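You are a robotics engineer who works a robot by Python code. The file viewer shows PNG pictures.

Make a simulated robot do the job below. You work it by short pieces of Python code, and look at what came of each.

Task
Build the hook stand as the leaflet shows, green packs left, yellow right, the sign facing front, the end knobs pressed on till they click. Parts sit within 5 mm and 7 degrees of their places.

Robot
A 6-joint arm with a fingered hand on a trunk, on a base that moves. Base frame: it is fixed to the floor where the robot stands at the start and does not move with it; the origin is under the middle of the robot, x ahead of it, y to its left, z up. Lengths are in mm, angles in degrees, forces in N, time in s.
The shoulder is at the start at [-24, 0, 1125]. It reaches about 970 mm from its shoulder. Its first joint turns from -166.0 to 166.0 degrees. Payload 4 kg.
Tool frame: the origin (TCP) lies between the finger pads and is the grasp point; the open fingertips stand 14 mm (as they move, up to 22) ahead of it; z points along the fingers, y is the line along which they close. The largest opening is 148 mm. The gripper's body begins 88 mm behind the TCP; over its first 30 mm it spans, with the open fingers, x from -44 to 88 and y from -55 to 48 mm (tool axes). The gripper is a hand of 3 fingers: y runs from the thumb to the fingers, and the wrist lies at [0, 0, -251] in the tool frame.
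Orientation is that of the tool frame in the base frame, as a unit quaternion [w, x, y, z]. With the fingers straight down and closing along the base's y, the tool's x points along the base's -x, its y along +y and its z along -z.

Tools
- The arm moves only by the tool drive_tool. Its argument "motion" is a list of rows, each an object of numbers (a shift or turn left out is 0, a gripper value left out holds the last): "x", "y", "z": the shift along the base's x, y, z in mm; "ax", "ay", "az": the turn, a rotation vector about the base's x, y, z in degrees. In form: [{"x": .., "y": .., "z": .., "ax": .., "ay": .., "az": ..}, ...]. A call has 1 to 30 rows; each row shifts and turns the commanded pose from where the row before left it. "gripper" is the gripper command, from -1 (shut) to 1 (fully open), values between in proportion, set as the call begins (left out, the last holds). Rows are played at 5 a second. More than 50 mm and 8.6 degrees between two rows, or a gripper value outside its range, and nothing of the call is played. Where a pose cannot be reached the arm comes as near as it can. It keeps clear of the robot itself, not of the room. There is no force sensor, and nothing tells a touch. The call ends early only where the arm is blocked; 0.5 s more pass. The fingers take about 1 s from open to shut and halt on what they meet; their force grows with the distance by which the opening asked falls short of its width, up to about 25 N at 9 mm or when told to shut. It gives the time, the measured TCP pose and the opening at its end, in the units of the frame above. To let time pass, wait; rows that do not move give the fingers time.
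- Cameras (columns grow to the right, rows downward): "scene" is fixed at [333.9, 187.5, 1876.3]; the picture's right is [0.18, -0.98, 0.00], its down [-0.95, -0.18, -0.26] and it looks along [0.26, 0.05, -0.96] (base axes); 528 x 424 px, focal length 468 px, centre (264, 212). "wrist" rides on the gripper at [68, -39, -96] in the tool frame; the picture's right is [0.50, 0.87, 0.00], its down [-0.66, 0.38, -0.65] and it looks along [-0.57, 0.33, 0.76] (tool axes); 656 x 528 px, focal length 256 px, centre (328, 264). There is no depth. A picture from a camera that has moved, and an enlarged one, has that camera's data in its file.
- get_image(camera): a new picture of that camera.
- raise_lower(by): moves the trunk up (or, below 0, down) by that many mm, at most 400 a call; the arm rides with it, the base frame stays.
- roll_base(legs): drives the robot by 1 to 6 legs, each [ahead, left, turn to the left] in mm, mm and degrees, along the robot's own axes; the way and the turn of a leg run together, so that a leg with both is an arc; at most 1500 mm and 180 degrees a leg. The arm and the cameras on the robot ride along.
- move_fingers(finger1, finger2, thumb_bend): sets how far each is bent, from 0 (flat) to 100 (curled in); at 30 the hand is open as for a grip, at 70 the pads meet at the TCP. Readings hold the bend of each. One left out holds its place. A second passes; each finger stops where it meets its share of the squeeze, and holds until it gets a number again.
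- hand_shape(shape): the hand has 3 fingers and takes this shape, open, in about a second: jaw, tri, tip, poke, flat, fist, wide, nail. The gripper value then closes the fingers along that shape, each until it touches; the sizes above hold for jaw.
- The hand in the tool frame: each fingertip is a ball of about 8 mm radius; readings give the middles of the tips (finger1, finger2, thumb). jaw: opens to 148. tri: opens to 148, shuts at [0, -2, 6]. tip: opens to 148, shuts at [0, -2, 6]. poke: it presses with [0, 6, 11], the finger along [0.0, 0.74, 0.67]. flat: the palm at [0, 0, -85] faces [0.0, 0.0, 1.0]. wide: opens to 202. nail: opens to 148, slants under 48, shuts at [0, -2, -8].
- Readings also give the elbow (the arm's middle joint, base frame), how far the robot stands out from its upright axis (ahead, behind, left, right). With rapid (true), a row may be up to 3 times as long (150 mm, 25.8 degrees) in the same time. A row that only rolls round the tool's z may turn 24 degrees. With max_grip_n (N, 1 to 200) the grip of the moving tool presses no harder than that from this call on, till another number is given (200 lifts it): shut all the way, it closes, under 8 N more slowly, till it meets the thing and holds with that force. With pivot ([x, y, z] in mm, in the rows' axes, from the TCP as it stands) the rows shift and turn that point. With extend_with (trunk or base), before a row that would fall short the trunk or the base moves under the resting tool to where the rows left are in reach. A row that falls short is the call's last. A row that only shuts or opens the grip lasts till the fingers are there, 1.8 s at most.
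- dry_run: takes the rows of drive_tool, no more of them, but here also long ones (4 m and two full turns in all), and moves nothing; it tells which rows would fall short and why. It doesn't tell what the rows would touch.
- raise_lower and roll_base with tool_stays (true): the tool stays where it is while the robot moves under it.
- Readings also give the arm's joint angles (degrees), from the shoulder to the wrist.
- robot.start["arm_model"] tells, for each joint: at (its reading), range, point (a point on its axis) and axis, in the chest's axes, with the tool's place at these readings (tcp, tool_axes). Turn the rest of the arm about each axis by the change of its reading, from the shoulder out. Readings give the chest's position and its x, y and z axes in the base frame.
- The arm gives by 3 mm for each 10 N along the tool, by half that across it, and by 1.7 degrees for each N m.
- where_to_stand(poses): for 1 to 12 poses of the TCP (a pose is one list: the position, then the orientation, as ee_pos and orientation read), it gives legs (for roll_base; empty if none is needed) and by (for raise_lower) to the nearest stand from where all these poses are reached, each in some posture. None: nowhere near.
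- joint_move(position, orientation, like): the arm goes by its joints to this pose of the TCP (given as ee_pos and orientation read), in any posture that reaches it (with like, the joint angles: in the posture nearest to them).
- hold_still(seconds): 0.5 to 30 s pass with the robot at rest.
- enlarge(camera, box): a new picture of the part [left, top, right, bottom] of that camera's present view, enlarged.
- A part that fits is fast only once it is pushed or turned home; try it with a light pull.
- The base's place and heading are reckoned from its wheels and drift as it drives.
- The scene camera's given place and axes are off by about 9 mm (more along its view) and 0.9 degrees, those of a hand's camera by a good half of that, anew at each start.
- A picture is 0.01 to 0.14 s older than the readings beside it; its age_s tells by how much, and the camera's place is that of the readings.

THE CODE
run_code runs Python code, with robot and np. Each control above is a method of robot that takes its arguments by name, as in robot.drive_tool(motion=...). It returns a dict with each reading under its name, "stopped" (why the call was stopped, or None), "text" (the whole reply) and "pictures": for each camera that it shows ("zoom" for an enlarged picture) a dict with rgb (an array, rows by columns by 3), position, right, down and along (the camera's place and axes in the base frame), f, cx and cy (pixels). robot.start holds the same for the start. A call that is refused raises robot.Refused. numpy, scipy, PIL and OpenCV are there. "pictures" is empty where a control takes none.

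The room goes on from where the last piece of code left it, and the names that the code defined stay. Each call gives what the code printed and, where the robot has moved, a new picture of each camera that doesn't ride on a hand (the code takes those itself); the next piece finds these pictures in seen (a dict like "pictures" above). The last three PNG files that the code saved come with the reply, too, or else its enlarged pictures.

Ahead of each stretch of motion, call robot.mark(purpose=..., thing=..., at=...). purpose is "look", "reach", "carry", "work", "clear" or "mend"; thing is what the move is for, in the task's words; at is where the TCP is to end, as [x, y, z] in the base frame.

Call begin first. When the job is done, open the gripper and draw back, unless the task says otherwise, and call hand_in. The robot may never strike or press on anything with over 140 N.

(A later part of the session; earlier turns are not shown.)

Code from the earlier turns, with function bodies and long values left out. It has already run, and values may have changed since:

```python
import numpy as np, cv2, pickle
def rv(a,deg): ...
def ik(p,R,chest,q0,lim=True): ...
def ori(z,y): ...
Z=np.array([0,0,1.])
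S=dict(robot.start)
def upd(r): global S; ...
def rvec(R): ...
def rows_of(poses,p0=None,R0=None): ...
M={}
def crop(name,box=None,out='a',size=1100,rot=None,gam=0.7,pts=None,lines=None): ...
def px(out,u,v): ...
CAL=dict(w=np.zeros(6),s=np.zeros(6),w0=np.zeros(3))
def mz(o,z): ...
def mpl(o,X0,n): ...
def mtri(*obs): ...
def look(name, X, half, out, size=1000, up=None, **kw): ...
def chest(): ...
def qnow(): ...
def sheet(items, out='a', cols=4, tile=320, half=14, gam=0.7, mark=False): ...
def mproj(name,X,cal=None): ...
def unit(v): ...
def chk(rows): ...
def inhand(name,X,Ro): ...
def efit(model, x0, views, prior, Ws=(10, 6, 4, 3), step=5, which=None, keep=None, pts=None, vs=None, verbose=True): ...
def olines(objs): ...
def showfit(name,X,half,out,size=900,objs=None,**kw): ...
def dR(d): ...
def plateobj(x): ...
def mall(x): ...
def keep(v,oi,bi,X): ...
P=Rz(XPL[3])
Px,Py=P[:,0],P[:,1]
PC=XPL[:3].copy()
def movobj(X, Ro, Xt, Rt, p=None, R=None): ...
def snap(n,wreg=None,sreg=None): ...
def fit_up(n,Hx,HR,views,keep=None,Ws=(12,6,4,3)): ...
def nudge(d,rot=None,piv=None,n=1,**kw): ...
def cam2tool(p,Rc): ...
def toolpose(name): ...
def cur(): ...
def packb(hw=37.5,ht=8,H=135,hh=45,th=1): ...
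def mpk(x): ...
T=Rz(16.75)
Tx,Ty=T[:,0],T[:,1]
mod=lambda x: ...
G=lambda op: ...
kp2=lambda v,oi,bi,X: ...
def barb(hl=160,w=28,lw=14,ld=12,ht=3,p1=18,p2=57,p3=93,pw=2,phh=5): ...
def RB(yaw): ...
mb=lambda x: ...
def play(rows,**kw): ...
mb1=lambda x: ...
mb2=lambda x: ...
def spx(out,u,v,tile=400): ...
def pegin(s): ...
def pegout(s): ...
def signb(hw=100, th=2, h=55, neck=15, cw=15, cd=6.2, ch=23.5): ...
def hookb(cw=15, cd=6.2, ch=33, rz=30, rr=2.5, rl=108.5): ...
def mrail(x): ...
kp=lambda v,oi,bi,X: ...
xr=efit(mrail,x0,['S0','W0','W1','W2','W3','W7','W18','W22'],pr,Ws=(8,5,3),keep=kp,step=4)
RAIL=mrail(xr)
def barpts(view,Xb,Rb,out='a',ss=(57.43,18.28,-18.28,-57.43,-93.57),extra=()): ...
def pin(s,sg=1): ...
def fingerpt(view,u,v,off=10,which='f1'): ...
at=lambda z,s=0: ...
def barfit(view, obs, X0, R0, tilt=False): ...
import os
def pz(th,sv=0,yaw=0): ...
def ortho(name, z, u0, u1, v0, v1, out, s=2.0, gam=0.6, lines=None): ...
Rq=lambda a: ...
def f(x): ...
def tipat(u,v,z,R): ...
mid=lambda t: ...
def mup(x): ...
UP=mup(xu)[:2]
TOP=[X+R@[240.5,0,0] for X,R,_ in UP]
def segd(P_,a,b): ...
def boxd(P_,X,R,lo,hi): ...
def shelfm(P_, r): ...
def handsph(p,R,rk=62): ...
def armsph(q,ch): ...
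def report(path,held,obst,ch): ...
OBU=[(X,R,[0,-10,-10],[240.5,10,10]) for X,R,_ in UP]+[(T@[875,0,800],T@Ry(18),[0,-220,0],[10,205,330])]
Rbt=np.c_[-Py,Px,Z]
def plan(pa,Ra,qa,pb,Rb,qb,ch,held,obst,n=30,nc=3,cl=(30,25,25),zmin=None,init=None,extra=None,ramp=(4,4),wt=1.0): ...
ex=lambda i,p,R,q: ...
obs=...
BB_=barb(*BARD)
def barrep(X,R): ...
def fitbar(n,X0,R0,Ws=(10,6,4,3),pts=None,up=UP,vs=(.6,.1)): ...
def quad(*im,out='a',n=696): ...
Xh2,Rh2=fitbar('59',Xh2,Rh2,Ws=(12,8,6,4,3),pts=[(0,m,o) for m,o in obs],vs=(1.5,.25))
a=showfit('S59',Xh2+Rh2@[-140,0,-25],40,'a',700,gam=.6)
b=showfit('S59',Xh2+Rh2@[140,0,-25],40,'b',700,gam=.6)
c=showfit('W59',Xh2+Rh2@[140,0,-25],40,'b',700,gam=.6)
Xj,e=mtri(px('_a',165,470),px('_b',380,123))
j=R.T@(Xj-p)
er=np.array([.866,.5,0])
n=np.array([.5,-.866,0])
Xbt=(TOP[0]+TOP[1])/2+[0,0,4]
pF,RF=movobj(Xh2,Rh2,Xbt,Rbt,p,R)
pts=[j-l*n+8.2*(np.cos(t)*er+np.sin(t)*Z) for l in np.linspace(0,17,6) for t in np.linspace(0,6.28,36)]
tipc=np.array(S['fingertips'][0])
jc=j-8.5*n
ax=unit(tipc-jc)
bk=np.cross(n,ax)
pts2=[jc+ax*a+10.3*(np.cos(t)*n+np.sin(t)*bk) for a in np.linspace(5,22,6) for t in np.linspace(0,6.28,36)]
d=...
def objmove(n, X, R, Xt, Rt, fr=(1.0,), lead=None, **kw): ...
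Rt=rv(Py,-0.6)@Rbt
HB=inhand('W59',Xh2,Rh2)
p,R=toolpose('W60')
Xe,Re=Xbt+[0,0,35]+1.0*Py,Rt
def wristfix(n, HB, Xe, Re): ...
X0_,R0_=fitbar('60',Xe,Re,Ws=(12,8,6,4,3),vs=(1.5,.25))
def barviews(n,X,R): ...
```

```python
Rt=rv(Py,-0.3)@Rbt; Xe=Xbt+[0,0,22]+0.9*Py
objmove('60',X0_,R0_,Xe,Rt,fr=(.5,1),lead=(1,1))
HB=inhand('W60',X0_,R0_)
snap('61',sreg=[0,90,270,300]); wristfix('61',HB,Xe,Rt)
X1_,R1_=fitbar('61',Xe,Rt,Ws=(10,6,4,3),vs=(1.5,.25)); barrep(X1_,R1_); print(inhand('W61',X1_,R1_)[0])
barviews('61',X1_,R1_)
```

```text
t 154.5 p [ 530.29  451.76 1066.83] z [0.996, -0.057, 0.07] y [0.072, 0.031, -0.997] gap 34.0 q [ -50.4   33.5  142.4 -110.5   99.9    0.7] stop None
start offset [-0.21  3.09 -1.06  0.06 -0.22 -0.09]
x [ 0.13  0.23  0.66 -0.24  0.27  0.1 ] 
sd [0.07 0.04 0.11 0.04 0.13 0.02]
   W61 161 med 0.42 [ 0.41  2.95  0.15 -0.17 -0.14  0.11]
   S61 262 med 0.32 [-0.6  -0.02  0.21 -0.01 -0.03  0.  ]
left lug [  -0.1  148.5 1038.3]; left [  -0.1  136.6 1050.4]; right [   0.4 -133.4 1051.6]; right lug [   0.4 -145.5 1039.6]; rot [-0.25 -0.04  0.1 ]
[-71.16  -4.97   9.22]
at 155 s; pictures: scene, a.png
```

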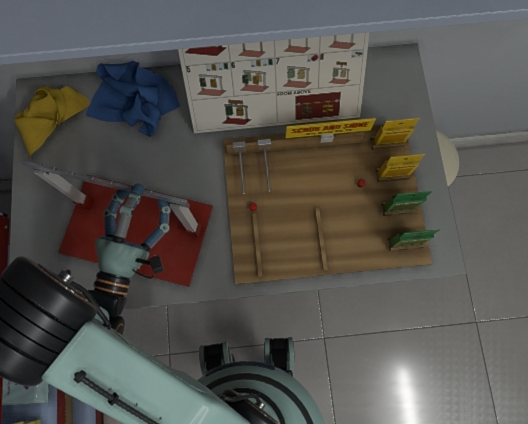

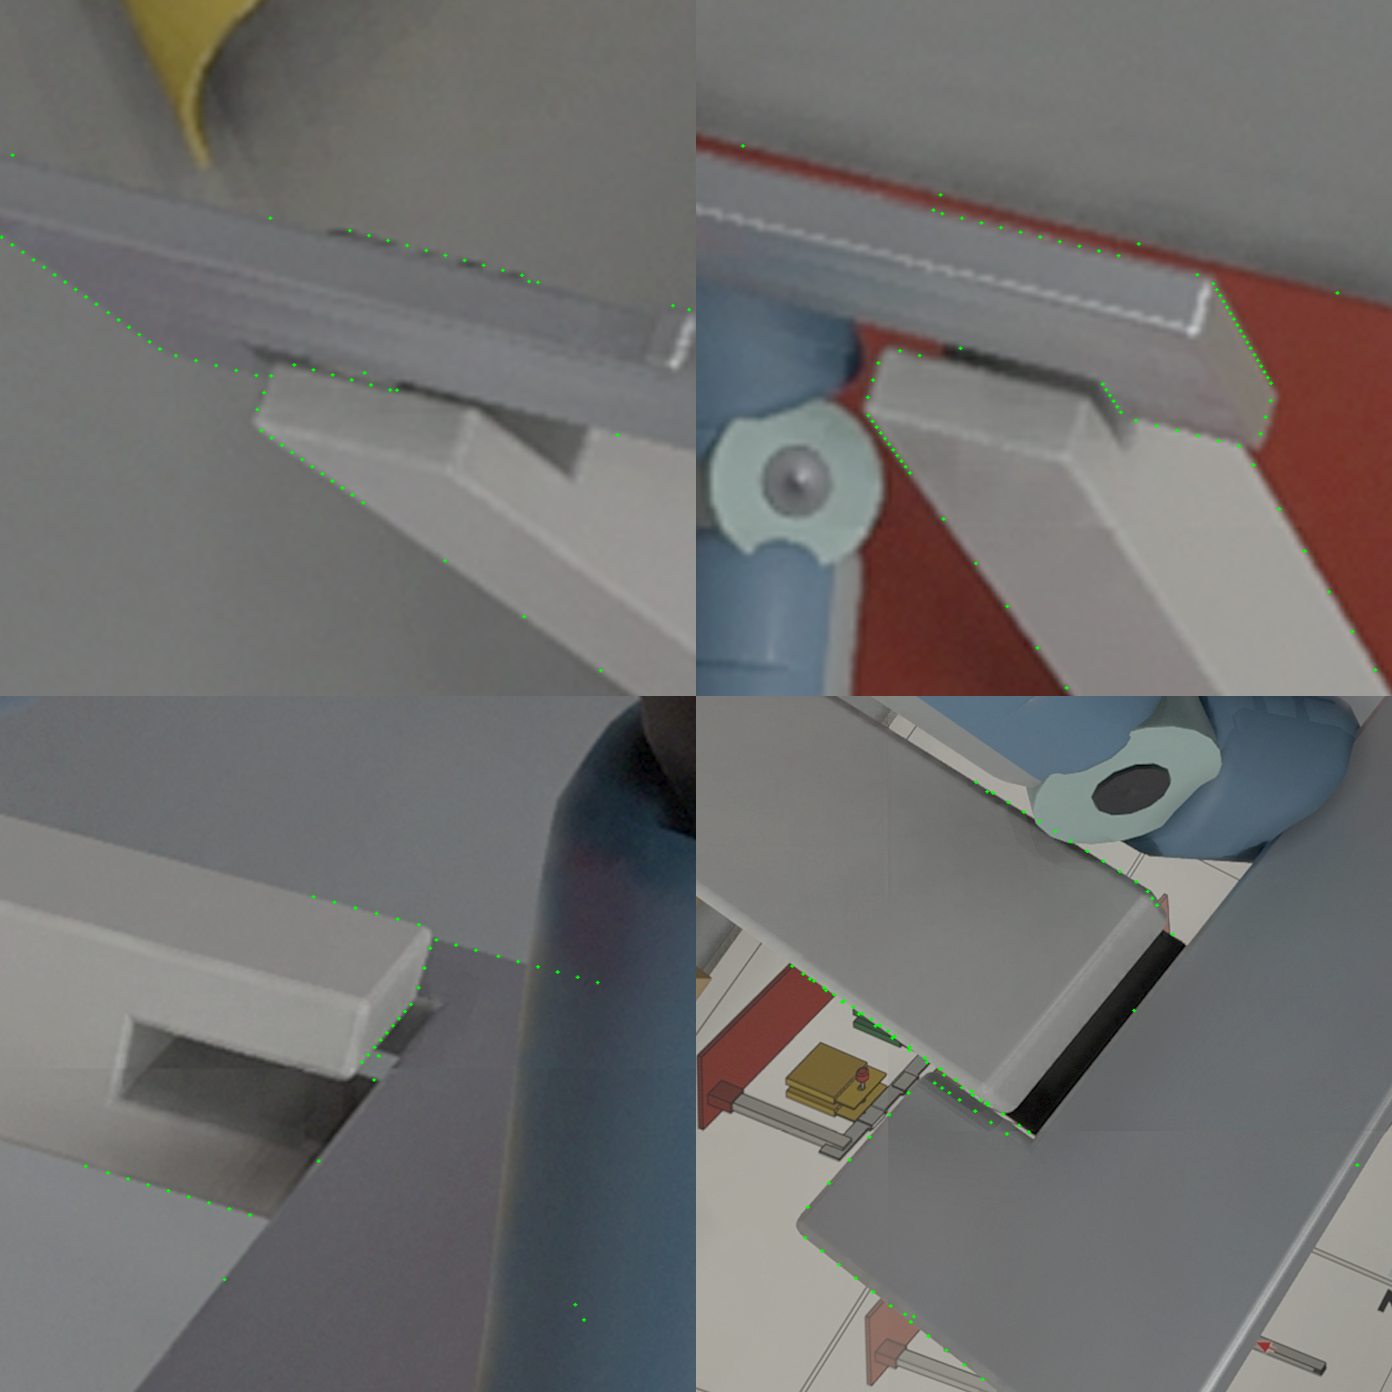

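```python
Rt=Rbt; Xe=Xbt+[0,0,13]+0.9*Py
objmove('61',X1_,R1_,Xe,Rt,fr=(.25,.55,1),lead=(1,1,1)); print(S['fingertips'])
snap('62',sreg=[0,90,270,300]); wristfix('62',HB,Xe,Rt)
X2_,R2_=fitbar('62',Xe,Rt,Ws=(10,6,4,3),vs=(1.5,.25)); barrep(X2_,R2_); print(inhand('W62',X2_,R2_)[0])
barviews('62',X2_,R2_)
```

```text
t 155.4 p [ 530.19  453.34 1057.19] z [0.996, -0.056, 0.068] y [0.07, 0.038, -0.997] gap 34.0 q [ -50.3   35.3  142.  -110.2  100.2    2.4] stop None
[[34.9, 21.1, 6.3], [-33.1, 23.1, 4.8], [0.2, -13.3, 8.5]]
start offset [-0.1   1.78  0.4  -0.31 -0.01 -0.13]
x [-0.13 -0.32  1.63  0.23  0.1  -0.04] 
sd [0.07 0.04 0.1  0.03 0.14 0.02]
   W62 154 med 0.47 [-0.01  1.09  1.46 -0.11  0.01 -0.  ]
   S62 261 med 0.33 [ 1.6   0.29  0.77 -0.02  0.1  -0.04]
left lug [  -0.   148.2 1031.5]; left [  -0.   136.2 1043.5]; right [  -0.2 -133.8 1042.4]; right lug [  -0.3 -145.8 1030.4]; rot [ 0.22  0.11 -0.04]
[-71.14  -4.98   9.32]
at 155 s; pictures: scene, a.png
```

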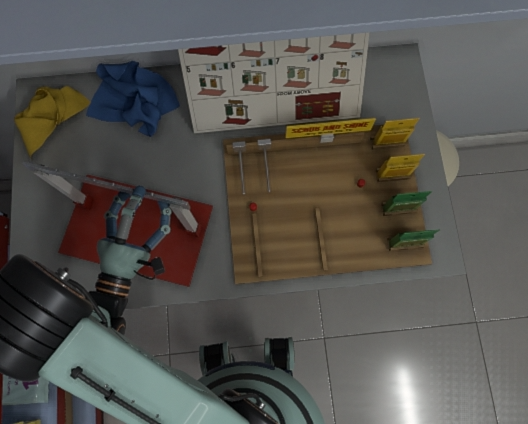

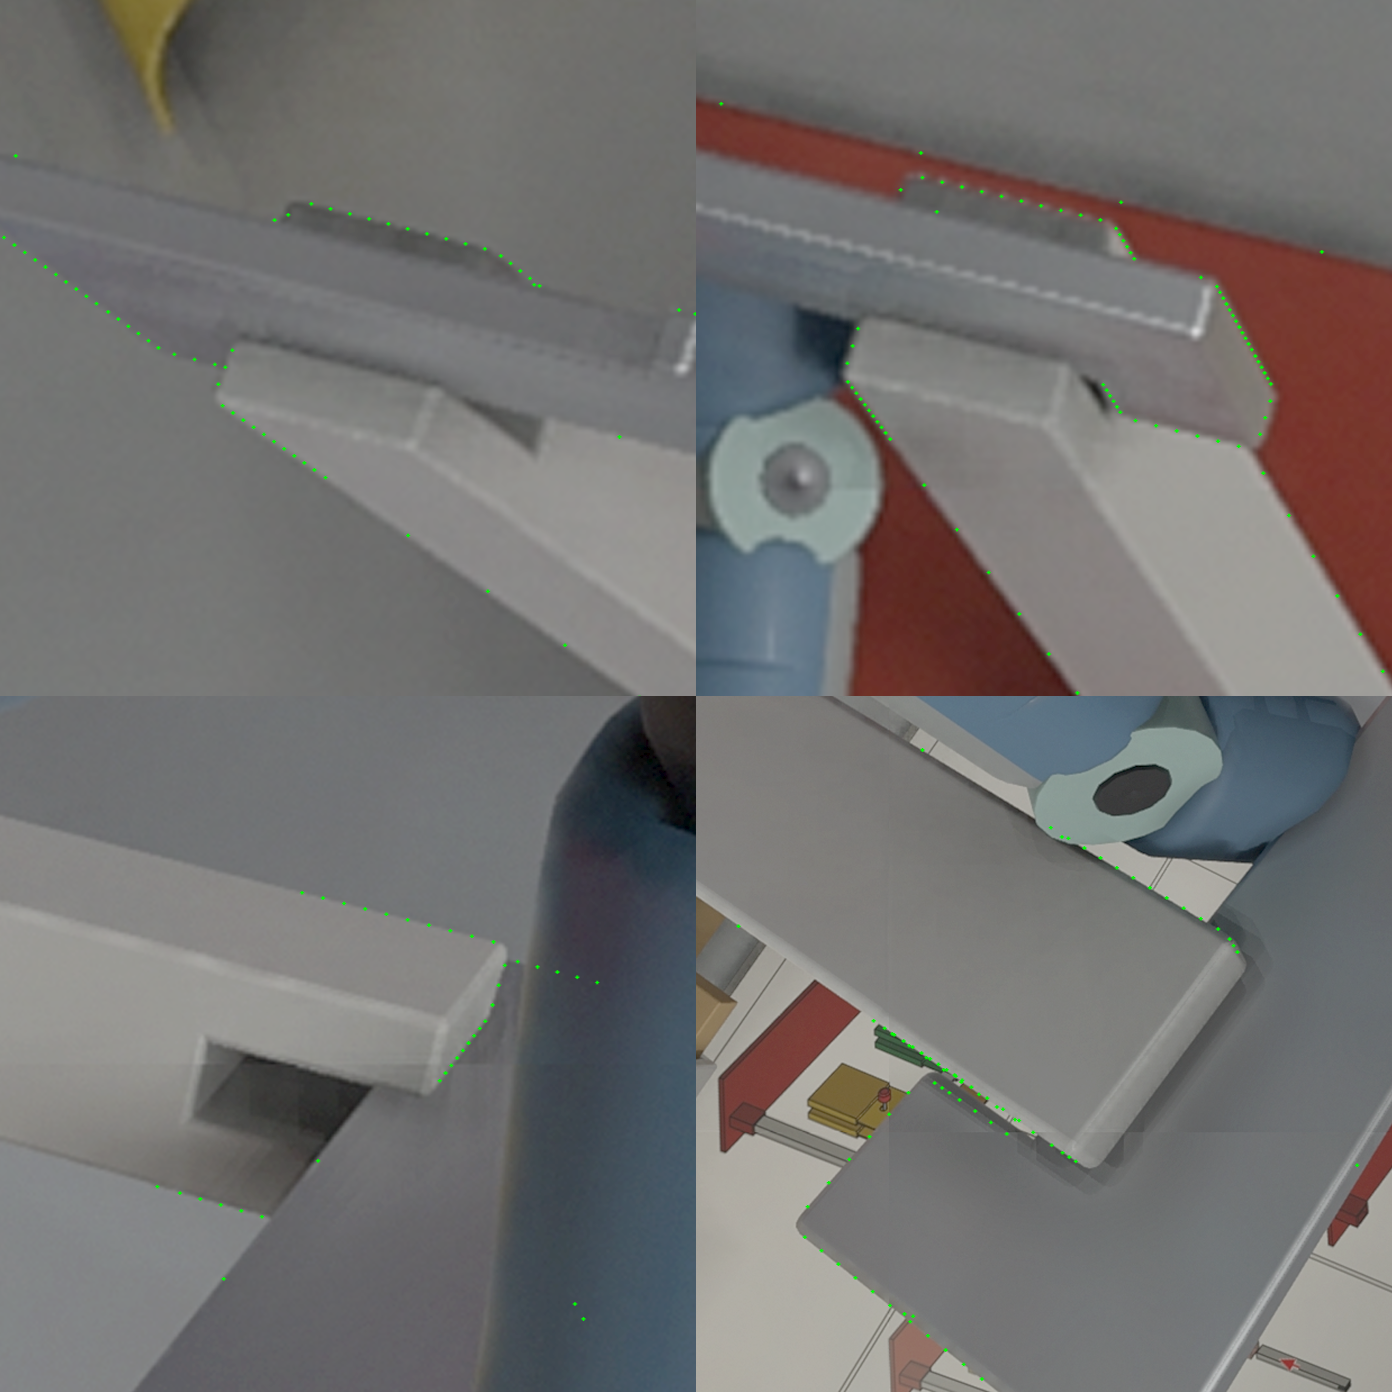

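```python
robot.mark(purpose='work',thing='crossbar',at=list(cur()[0]-[0,0,15]))
Xe=Xbt+[0,0,-3]+0.6*Py
objmove('62',X2_,R2_,Xe,Rbt,fr=(.35,.65,.85,1),lead=(1,1,1,1)); print(S['fingertips'])
snap('63',sreg=[0,90,270,300]); Xe=Xbt+0.6*Py; wristfix('63',HB,Xe-[0,0,1],Rbt)
X3_,R3_=fitbar('63',Xe,Rbt,Ws=(14,10,6,4,3),vs=(1.5,.25)); barrep(X3_,R3_); print(inhand('W63',X3_,R3_)[0])
barviews('63',X3_,R3_)
```

```text
t 156.7 p [ 528.76  452.2  1041.29] z [0.996, -0.056, 0.075] y [0.077, 0.039, -0.996] gap 33.6 q [ -49.8   38.5  141.2 -110.3  101.4    4.8] stop None
[[33.6, 18.2, 6.2], [-32.8, 20.7, 5.8], [-0.2, -15.7, 9.8]]
start offset [ 1.48  2.68  3.   -0.35  0.36 -0.16]
x [ 0.2  -0.09  1.18 -0.23  0.78 -0.09] 
sd [0.07 0.04 0.21 0.04 0.15 0.02]
   W63 134 med 0.49 [ 1.12  2.27  1.93 -0.35 -0.01  0.  ]
   S63 269 med 0.28 [-0.39  2.73  1.92 -0.16 -0.01 -0.  ]
left lug [  -0.   147.9 1016.8]; left [   0.1  135.9 1028.9]; right [  -0.3 -134.1 1030.1]; right lug [  -0.5 -146.1 1018.2]; rot [-0.27  0.76 -0.09]
[-71.24  -7.27  10.19]
at 157 s; pictures: scene, a.png
```

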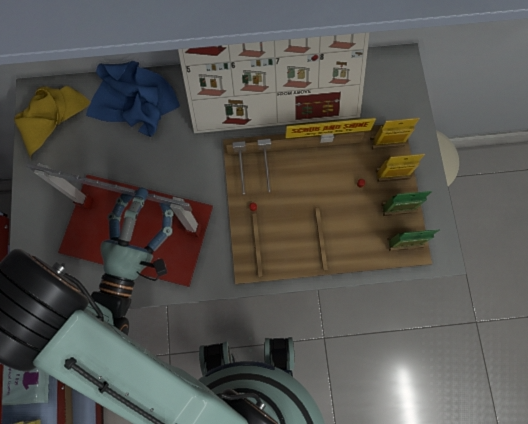

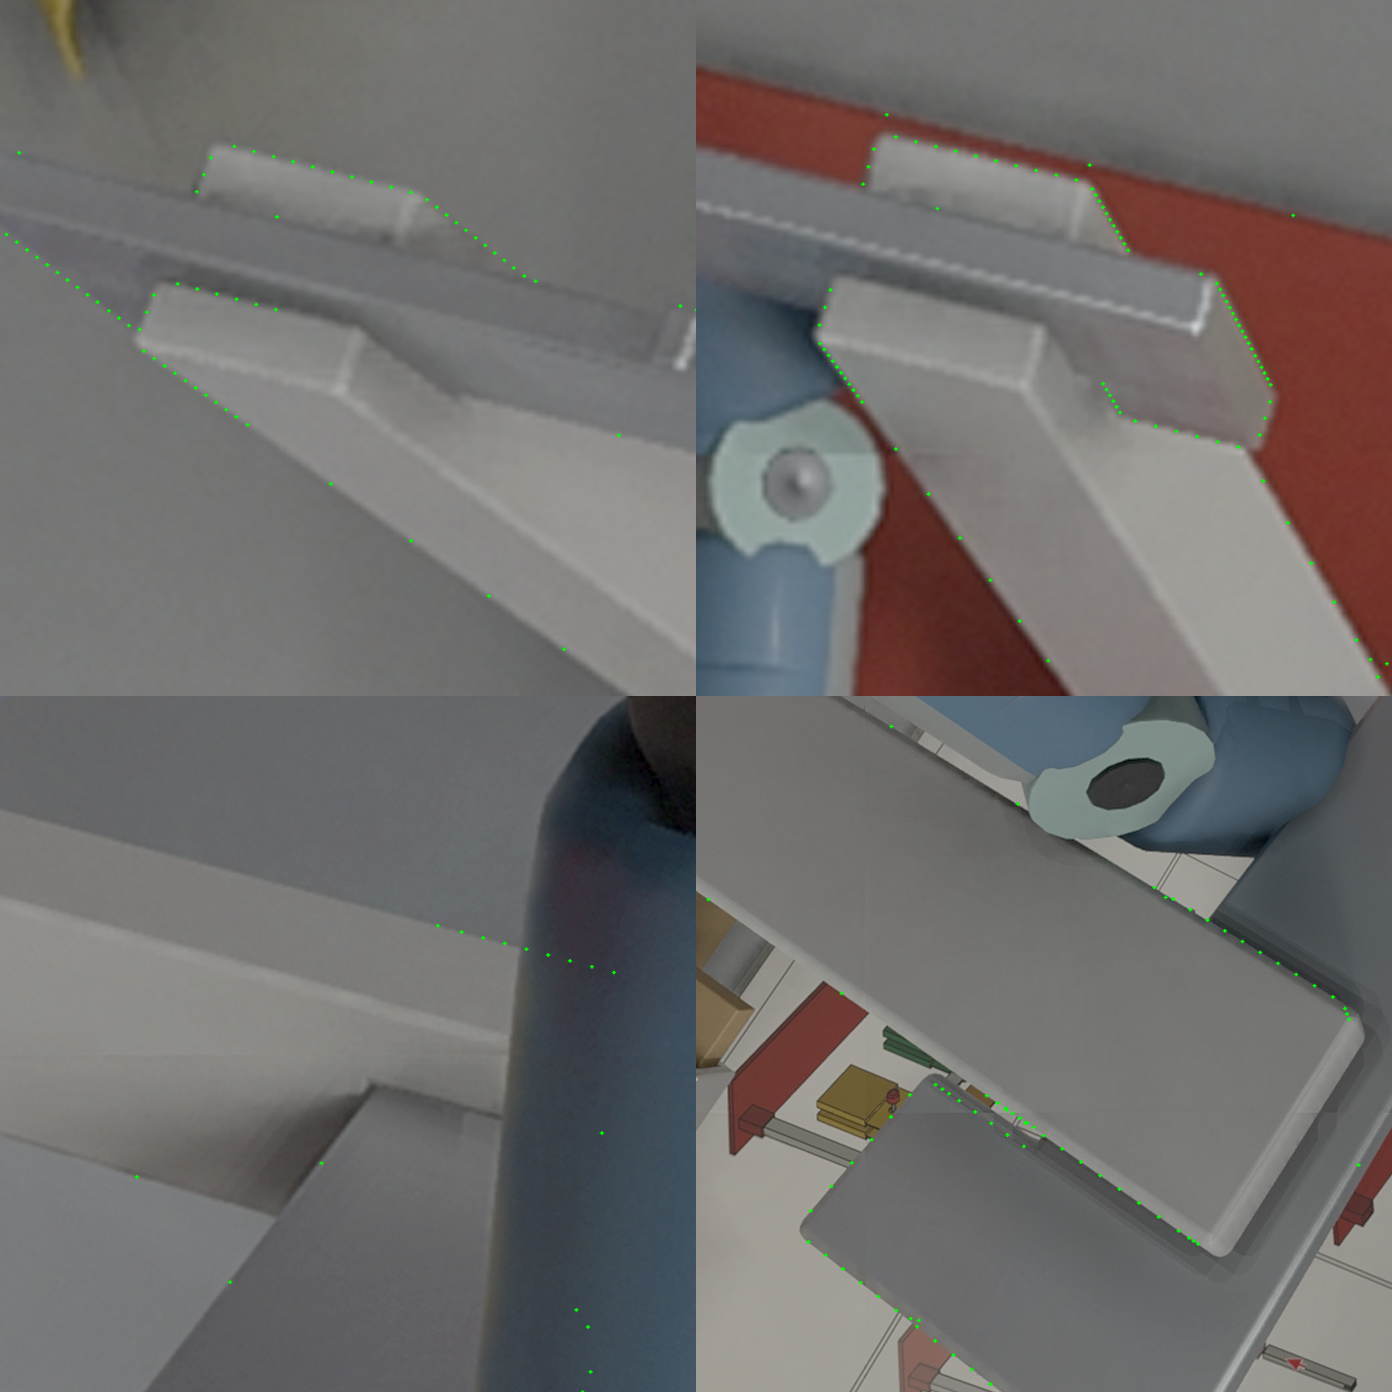

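```python
play([dict(z=-2.5)])
robot.mark(purpose='clear',thing='crossbar',at=list(cur()[0]-25*Px))
upd(robot.move_fingers(thumb_bend=58)); print(S['fingertips'])
p0,R0=cur(); ch=chest(); qa=ik(p0,R0,ch,qnow())[0]
XBAR=Xbt+0.3*Py; BAR=(XBAR,Rbt,BB_)
OBS=OBU+[(XBAR,Rbt,[-160,-3,-36],[160,3,4])]
OBT=[(T@[0,0,0],T,[690,15,806],[820,126,862]),(T@[0,0,0],T,[804,-217,806],[818,-17,930]),(T@[0,0,0],T,[535,-318,806],[812,-234,932])]
H1=RAIL[2][0]; Rh1=ori(-Z,Tx); pH=H1+[0,0,50]
pr=p0-24*Px+8*Py-[0,0,4]; qr=ik(pr,R0,ch,qa); print(qr)
qb=ik(pH,Rh1,ch,np.array([0,45,80,0,45,0.]))[0]; print(qb)
TIPS=np.array([[34,20,14],[-34,20,14],[0,-31,14],[42,24,6],[-42,24,6],[0,-39,6],[0,0,14.]])
path=plan(pr,R0,qr[0],pH,Rh1,qb,ch,TIPS,OBS+OBT,n=22,nc=4,cl=(35,30,35),ramp=(4,3),init=[[-50,25,144,-105,98,0],[-35,15,140,-70,80,0],[-10,20,115,-25,60,0],[0,35,88,-3,50,2]])
report(path,TIPS,OBS+OBT,ch)
```

```text
t 157.3 p [ 529.61  452.77 1041.16] z [0.995, -0.056, 0.079] y [0.081, 0.037, -0.996] gap 36.5 q [ -49.8   38.9  141.  -110.3  101.6    4.9] stop None
[[34.9, 20.0, 4.4], [-33.7, 20.8, 6.6], [-0.1, -33.1, 7.1]]
(array([ -54.35,   41.08,  140.56, -105.43,  101.78,    6.47]), np.float64(2.604892696897332e-13))
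[ 3.67 40.14 81.49  0.63 50.79 -4.46]
cost 568 rows 22
0 [ -40.  -73. 1046.] q [ -56.   38.  141. -102.  101.    7.] held 20 hand 30 arm 223 self 188 shelf 199 zmin 1020 vmax 384
1 [ -47.  -96. 1073.] q [-58.  32. 142. -95.  99.   8.] held 24 hand 35 arm 233 self 190 shelf 198 zmin 1042 vmax 389
2 [ -45. -117. 1089.] q [-57.  28. 142. -90.  98.   9.] held 29 hand 31 arm 227 self 192 shelf 195 zmin 1055 vmax 393
3 [ -38. -136. 1099.] q [-55.  24. 140. -86.  96.   9.] held 34 hand 30 arm 215 self 193 shelf 191 zmin 1062 vmax 395
4 [ -28. -155. 1105.] q [-52.  22. 138. -82.  94.   8.] held 37 hand 31 arm 198 self 195 shelf 186 zmin 1066 vmax 394
5 [ -16. -172. 1109.] q [-48.  19. 136. -79.  92.   7.] held 45 hand 37 arm 178 self 197 shelf 182 zmin 1068 vmax 389
6 [  -4. -190. 1111.] q [-44.  17. 133. -76.  90.   6.] held 54 hand 40 arm 157 self 199 shelf 179 zmin 1069 vmax 381
7 [   9. -207. 1110.] q [-40.  16. 130. -72.  88.   5.] held 62 hand 42 arm 140 self 202 shelf 169 zmin 1068 vmax 368
8 [  21. -223. 1108.] q [-35.  14. 127. -69.  85.   4.] held 71 hand 36 arm 127 self 202 shelf 157 zmin 1065 vmax 351
9 [  32. -238. 1103.] q [-31.  13. 124. -65.  81.   2.] held 79 hand 32 arm 121 self 202 shelf 145 zmin 1060 vmax 331
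10 [  44. -249. 1096.] q [-26.  12. 121. -61.  78.   1.] held 85 hand 30 arm 121 self 202 shelf 134 zmin 1054 vmax 308
11 [  55. -257. 1087.] q [-22.  12. 118. -57.  74.  -0.] held 90 hand 30 arm 125 self 202 shelf 112 zmin 1046 vmax 284
12 [  68. -262. 1075.] q [-18.  13. 115. -52.  70.  -1.] held 93 hand 32 arm 130 self 202 shelf 89 zmin 1037 vmax 260
13 [  81. -262. 1061.] q [-14.  14. 112. -47.  66.  -2.] held 96 hand 39 arm 136 self 202 shelf 69 zmin 1025 vmax 236
14 [  96. -258. 1044.] q [-11.  16. 109. -41.  63.  -3.] held 101 hand 48 arm 140 self 202 shelf 52 zmin 1010 vmax 214
15 [ 112. -251. 1024.] q [ -8.  19. 105. -35.  59.  -4.] held 110 hand 34 arm 142 self 202 shelf 38 zmin 992 vmax 194
16 [ 128. -241. 1002.] q [ -5.  22. 102. -29.  57.  -4.] held 111 hand 30 arm 144 self 202 shelf 26 zmin 973 vmax 175
17 [ 146. -230.  979.] q [ -3.  26.  98. -23.  54.  -4.] held 90 hand 41 arm 147 self 202 shelf 16 zmin 953 vmax 159
18 [ 165. -218.  956.] q [ -1.  30.  93. -16.  52.  -4.] held 71 hand 58 arm 152 self 202 shelf 9 zmin 933 vmax 162
19 [ 185. -205.  934.] q [ 1. 34. 89. -9. 51. -4.] held 53 hand 56 arm 149 self 202 shelf 2 zmin 915 vmax 163
20 [ 207. -193.  916.] q [ 3. 38. 84. -2. 51. -4.] held 38 hand 52 arm 124 self 202 shelf -5 zmin 900 vmax 163
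21 [ 217. -188.  910.] q [ 4. 40. 81.  1. 51. -4.] held 34 hand 48 arm 115 self 202 shelf -9 zmin 896 vmax 162
at 158 s; pictures: scene
```

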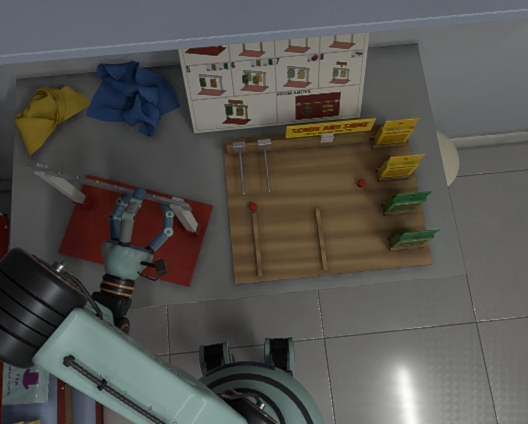

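```python
Xs=mpl(('W59',2624-935*2624/1100,2112-467*2624/1100),T@[1100,0,0],Tx); print(T.T@Xs)
sheet([('c',k,Xs,60) for k in ('W59','W63')],'a',cols=2,tile=600,gam=.6)
for k in ('W7','W8','W18','W22'):
    print(k,mproj(k,Xs))
print((T.T@mz(('S47',34*1.92,163*1.92),800)),(T.T@mz(('S47',871*1.92,90*1.92),800)))
```

```text
[1100.    653.46 1458.5 ]
W7 [2530.73 2127.2 ]
W8 [ 4755.91 -1104.54]
W18 [ 8443.63 -4807.01]
W22 [ 15986.74 -11064.75]
[1077.21  654.72  800.  ] [1076.73 -404.78  800.  ]
at 158 s; pictures: a.png
```

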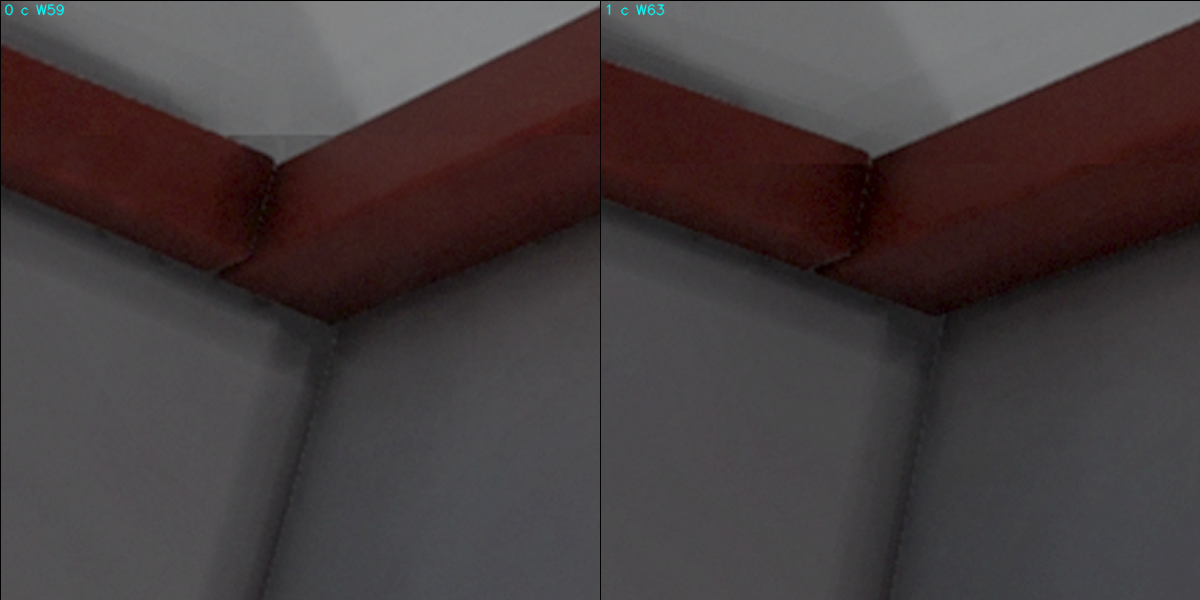

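```python
Xs,e=mtri(spx('a',275,163,600),spx('a',871,157,600)); print(T.T@Xs,e)
fe=[T.T@mz(('S47',u*1.92,v*1.92),1450) for u,v in ((0,134),(1100,36))]; print(fe)
def shelfm(P_,r): return (boxd(P_,np.zeros(3),T,[min(fe[0][0],fe[1][0])-15,-900,1425],[1200,900,1600])-r).min()
Q=np.array([q for _,_,q in path])
path=plan(pr,R0,qr[0],pH,Rh1,qb,ch,TIPS,OBS+OBT,n=22,nc=4,cl=(38,33,35),ramp=(4,3),init=[Q[1],Q[7],Q[14],Q[19]])
report(path,TIPS,OBS+OBT,ch)
pre=[(p0+1.5*Py-[0,0,3],R0),(p0-10*Px+4*Py-[0,0,5],R0),(pr,R0)]
rows=rows_of(pre+[(p,R) for p,R,q in path]); chk(rows)
```

```text
[1094.9   678.21 1445.4 ] [0.71, 0.71]
[array([ 674.57,  330.46, 1450.  ]), array([ 676.12, -240.83, 1450.  ])]
cost 576 rows 22
0 [ -39.  -75. 1046.] q [ -55.   39.  142. -102.  102.    8.] held 20 hand 28 arm 221 self 186 shelf 192 zmin 1019 vmax 381
1 [ -46. -103. 1076.] q [-57.  34. 143. -96. 103.  11.] held 24 hand 34 arm 230 self 185 shelf 203 zmin 1046 vmax 381
2 [ -41. -129. 1097.] q [-55.  29. 143. -91. 102.  12.] held 33 hand 31 arm 222 self 187 shelf 207 zmin 1064 vmax 381
3 [ -29. -151. 1110.] q [-52.  25. 142. -88. 100.  11.] held 39 hand 33 arm 203 self 189 shelf 202 zmin 1074 vmax 380
4 [ -12. -171. 1119.] q [-48.  22. 139. -86.  98.   9.] held 50 hand 40 arm 178 self 192 shelf 189 zmin 1080 vmax 376
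5 [   7. -189. 1124.] q [-44.  19. 136. -83.  95.   8.] held 61 hand 42 arm 153 self 194 shelf 174 zmin 1084 vmax 370
6 [  25. -206. 1127.] q [-39.  18. 132. -81.  92.   6.] held 72 hand 39 arm 131 self 197 shelf 160 zmin 1085 vmax 361
7 [  40. -220. 1127.] q [-35.  16. 128. -77.  90.   5.] held 82 hand 35 arm 116 self 200 shelf 147 zmin 1084 vmax 350
8 [  52. -231. 1124.] q [-32.  16. 124. -74.  87.   5.] held 88 hand 34 arm 108 self 202 shelf 135 zmin 1080 vmax 338
9 [  64. -240. 1119.] q [-28.  16. 120. -70.  84.   4.] held 93 hand 33 arm 106 self 202 shelf 121 zmin 1074 vmax 326
10 [  75. -245. 1110.] q [-25.  16. 116. -65.  82.   4.] held 96 hand 33 arm 109 self 202 shelf 103 zmin 1066 vmax 312
11 [  85. -247. 1099.] q [-22.  17. 112. -60.  79.   4.] held 98 hand 37 arm 115 self 202 shelf 86 zmin 1056 vmax 297
12 [  96. -246. 1086.] q [-19.  18. 108. -55.  76.   4.] held 102 hand 45 arm 123 self 202 shelf 72 zmin 1044 vmax 281
13 [ 108. -242. 1069.] q [-16.  20. 104. -49.  73.   3.] held 106 hand 42 arm 132 self 202 shelf 59 zmin 1030 vmax 263
14 [ 122. -236. 1050.] q [-13.  22. 100. -43.  70.   2.] held 114 hand 35 arm 141 self 202 shelf 47 zmin 1014 vmax 243
15 [ 136. -229. 1028.] q [-10.  25.  96. -37.  67.   1.] held 124 hand 36 arm 149 self 202 shelf 40 zmin 995 vmax 221
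16 [ 152. -221. 1005.] q [ -7.  28.  93. -30.  64.  -0.] held 109 hand 44 arm 156 self 202 shelf 32 zmin 975 vmax 198
17 [ 167. -212.  981.] q [ -4.  31.  89. -23.  61.  -1.] held 90 hand 58 arm 163 self 202 shelf 27 zmin 954 vmax 174
18 [ 183. -204.  958.] q [ -2.  34.  86. -16.  58.  -3.] held 73 hand 73 arm 149 self 202 shelf 28 zmin 935 vmax 171
19 [ 198. -197.  936.] q [ 1. 37. 84. -9. 55. -4.] held 55 hand 60 arm 132 self 202 shelf 35 zmin 917 vmax 167
20 [ 212. -190.  917.] q [ 3. 39. 82. -2. 52. -4.] held 40 hand 54 arm 119 self 202 shelf 45 zmin 901 vmax 163
21 [ 217. -188.  910.] q [ 4. 40. 81.  1. 51. -4.] held 34 hand 48 arm 115 self 202 shelf 50 zmin 896 vmax 162
25 rows; max 42.0 8.1
every row is in reach
fingertips at the last pose, as now bent (base frame): [[758.0, 365.0, 907.0], [778.0, 299.0, 906.0], [718.0, 316.0, 905.0]]
at 158 s; pictures: scene
```

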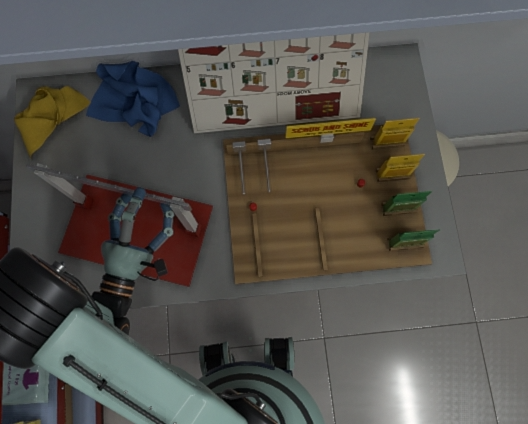

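```python
robot.mark(purpose='reach',thing='hook (left)',at=list(H1+[0,0,-4]))
play(rows)
upd(robot.hand_shape(shape='jaw')); print(S['fingertips'])
snap('64',sreg=[0,90,400,300]); crop('W64',None,'a',1100,gam=.55); crop('S64',[0,450,1000,1200],'b',1200,gam=.6,lines=olines([BAR]+UP));
```

```text
t 164.3 p [749.83 325.42 910.89] z [-0.002, 0.002, -1.0] y [0.956, 0.293, -0.001] gap 47.7 q [ 3.6 40.  81.3  0.7 51.2 -4.7] stop None
[[69.7, 40.5, 5.7], [-70.3, 40.2, 6.7], [0.5, -81.5, 5.9]]
at 165 s; pictures: scene, a.png, b.png
```

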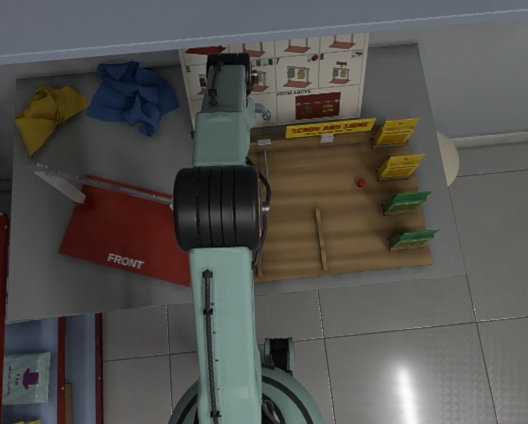

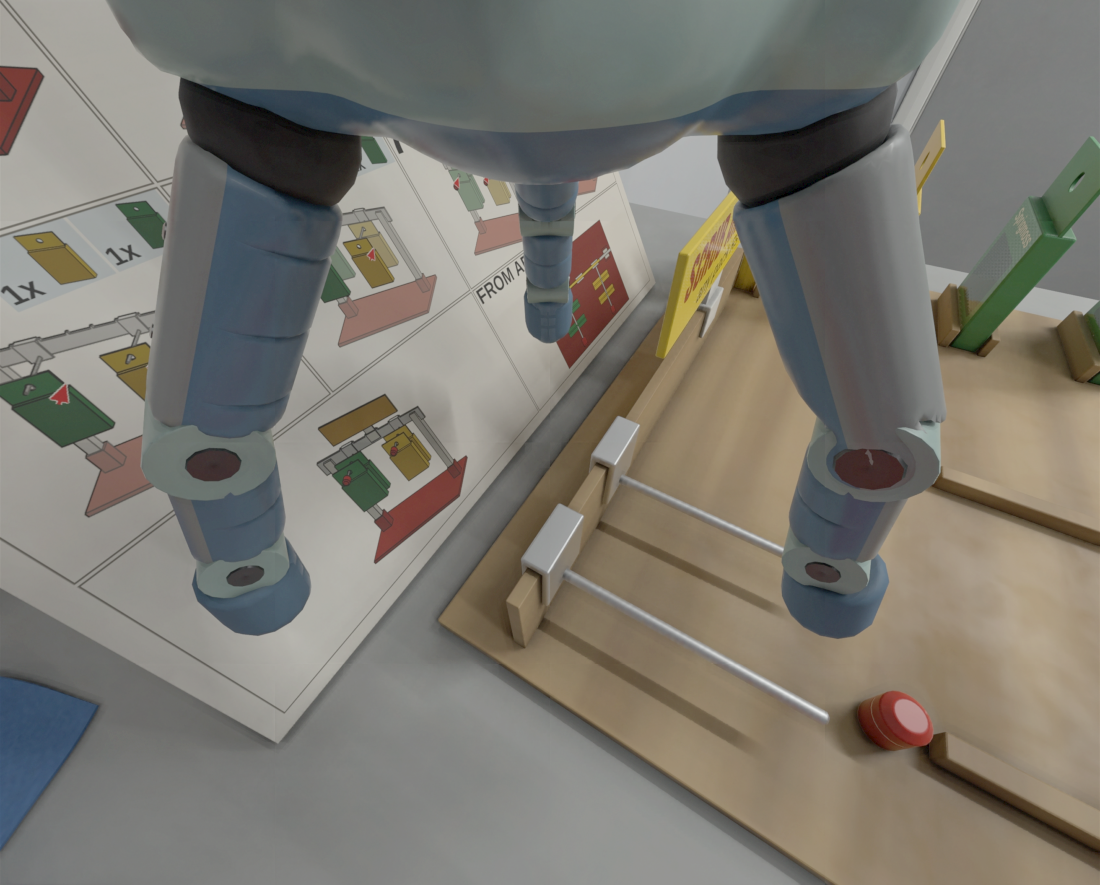

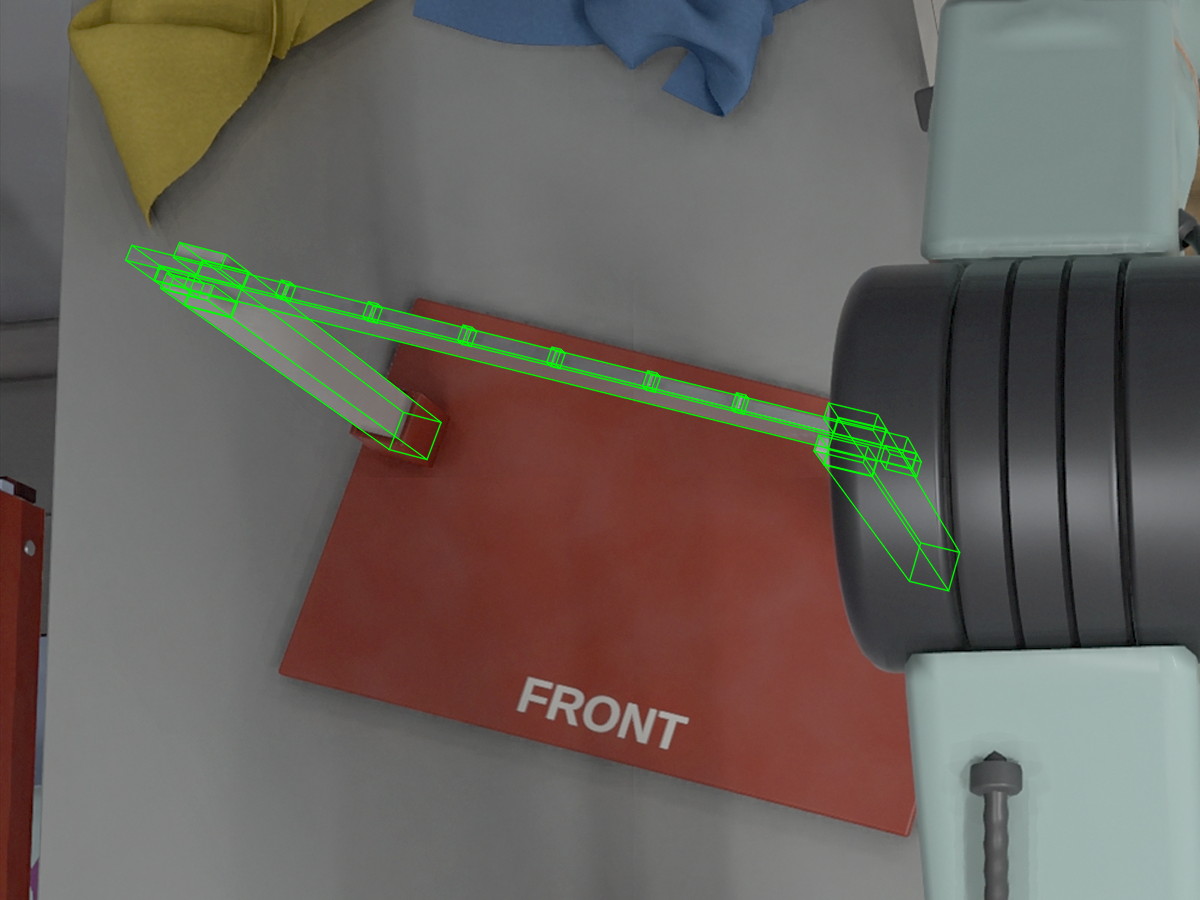

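```python
print(xr.round(2))
efit(lambda x:RAIL,[0.],['W64'],[1],Ws=(14,8,4,3),keep=kp,vs=(1.5,.2),step=2.5)
quad(look('W64',H1-[0,0,12],28,'a',700,gam=.55),look('W54',H1-[0,0,12],28,'a',700,gam=.55),look('W53',RAIL[3][0]-[0,0,12],28,'a',700,gam=.55),look('W58',H1-[0,0,12],28,'a',700,gam=.55))
showfit('W64',H1-40*Tx-[0,0,20],75,'b',1100,gam=.55);
```

```text
[ 811.01 -116.5   856.17   16.79    2.83   90.62  225.19   -0.1    -0.28    3.9     0.22  100.35    2.35   55.33   13.79   14.94    6.21   23.93   -0.59
  210.38    3.86   -0.73   -0.29  150.27    3.69   -0.55   14.86    6.22   33.63   28.22    2.35  108.51]
x [0.] 
sd [1.]
   W64 226 med 0.56 [ 1.12 -0.08  0.3  -0.16  0.16 -0.06]
at 165 s; pictures: a.png, b.png
```

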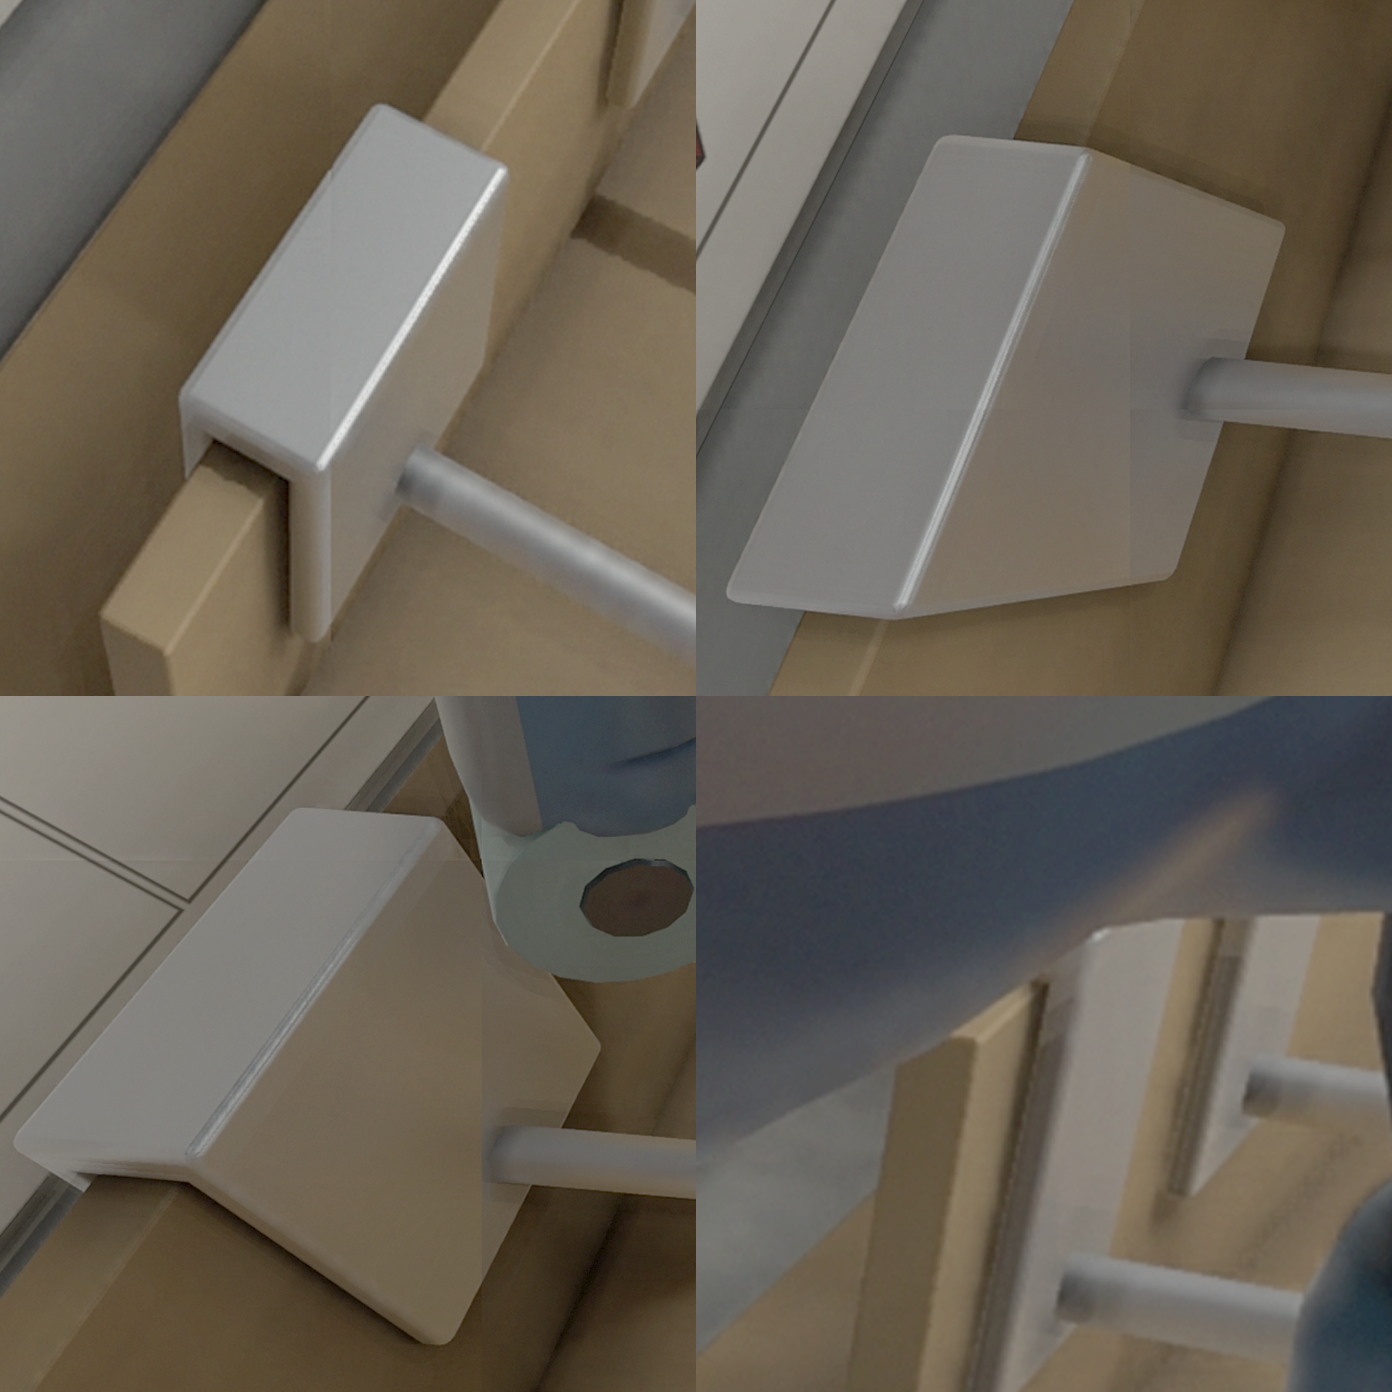

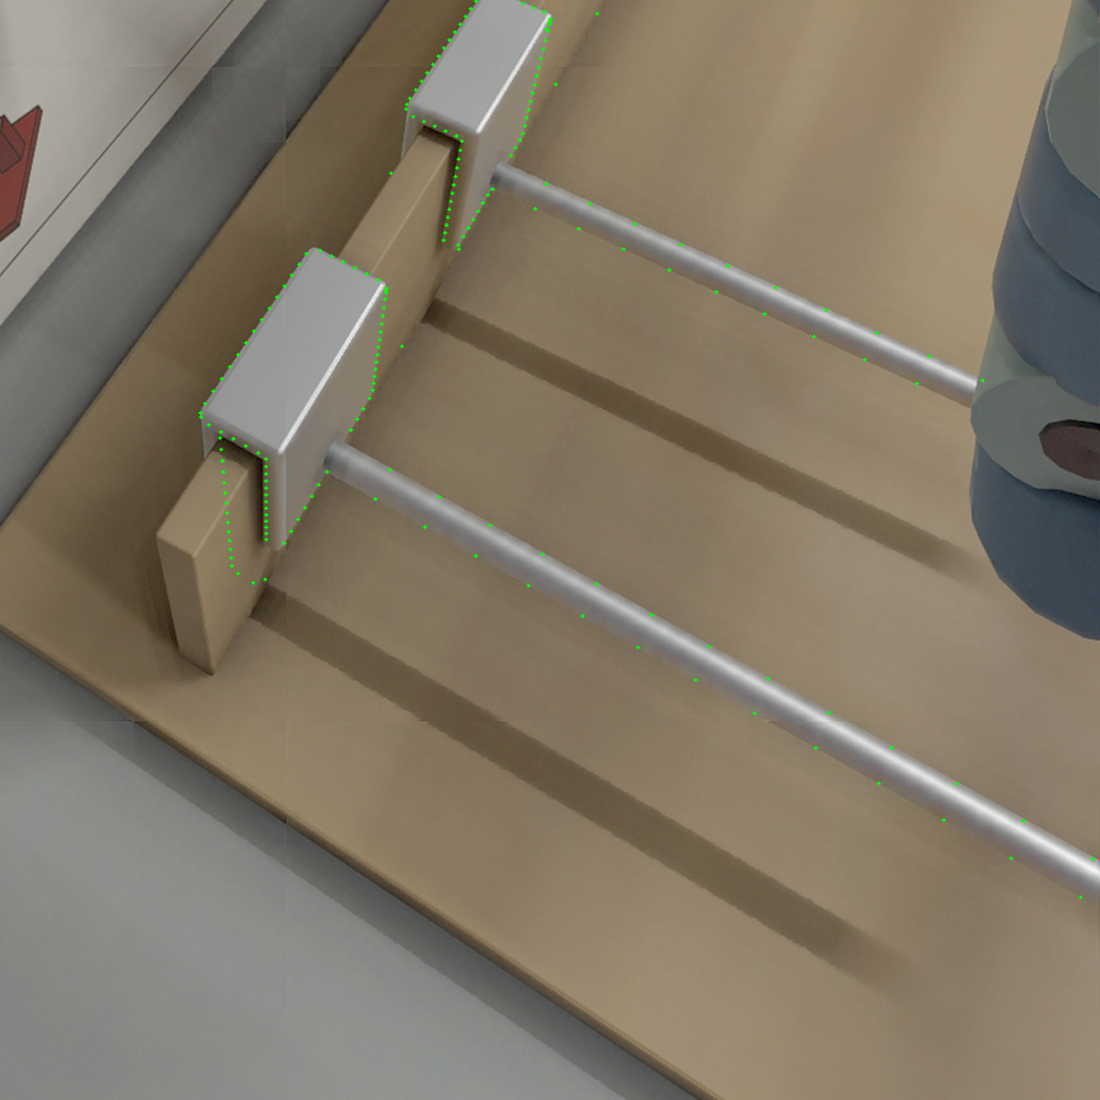

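```python
def gofrom(n,way,**kw):
    p,R=toolpose('W'+n); return play(rows_of(way,p,R),**kw)
H1,RH1=RAIL[2][0],RAIL[2][1]; Rg=ori(-Z,Tx)
pg=H1+6.5*Tx+[0,0,-2]
gofrom('64',[(pg+[0,0,40]-3*Tx,Rg),(pg+[0,0,26],Rg),(pg+[0,0,13],Rg),(pg+[0,0,4],Rg),(pg,Rg)],gripper=G(44),max_grip_n=15); print(S['fingertips'])
play([{}],gripper=-1); print(S['fingertips'],S['bend'])
snap('65'); look('W65',H1-[0,0,10],40,'a',1000,gam=.55);
```

```text
t 166.8 p [754.26 324.59 857.37] z [0.006, 0.004, -1.0] y [0.958, 0.285, 0.007] gap 67.4 q [ 3.6 45.3 80.8  0.7 45.9 -4.2] stop None
[[31.0, 18.0, 5.8], [-32.1, 18.4, 5.9], [0.0, -47.1, 6.0]]
t 169.1 p [754.73 324.5  857.41] z [0.007, 0.004, -1.0] y [0.958, 0.285, 0.008] gap 15.0 q [ 3.6 45.3 80.8  0.7 45.8 -4.2] stop None
[[11.7, 6.3, 5.9], [-6.3, 5.1, 7.2], [-0.2, -20.7, 6.2]] [68.0, 69.0, 63.0]
at 169 s; pictures: scene, a.png
```

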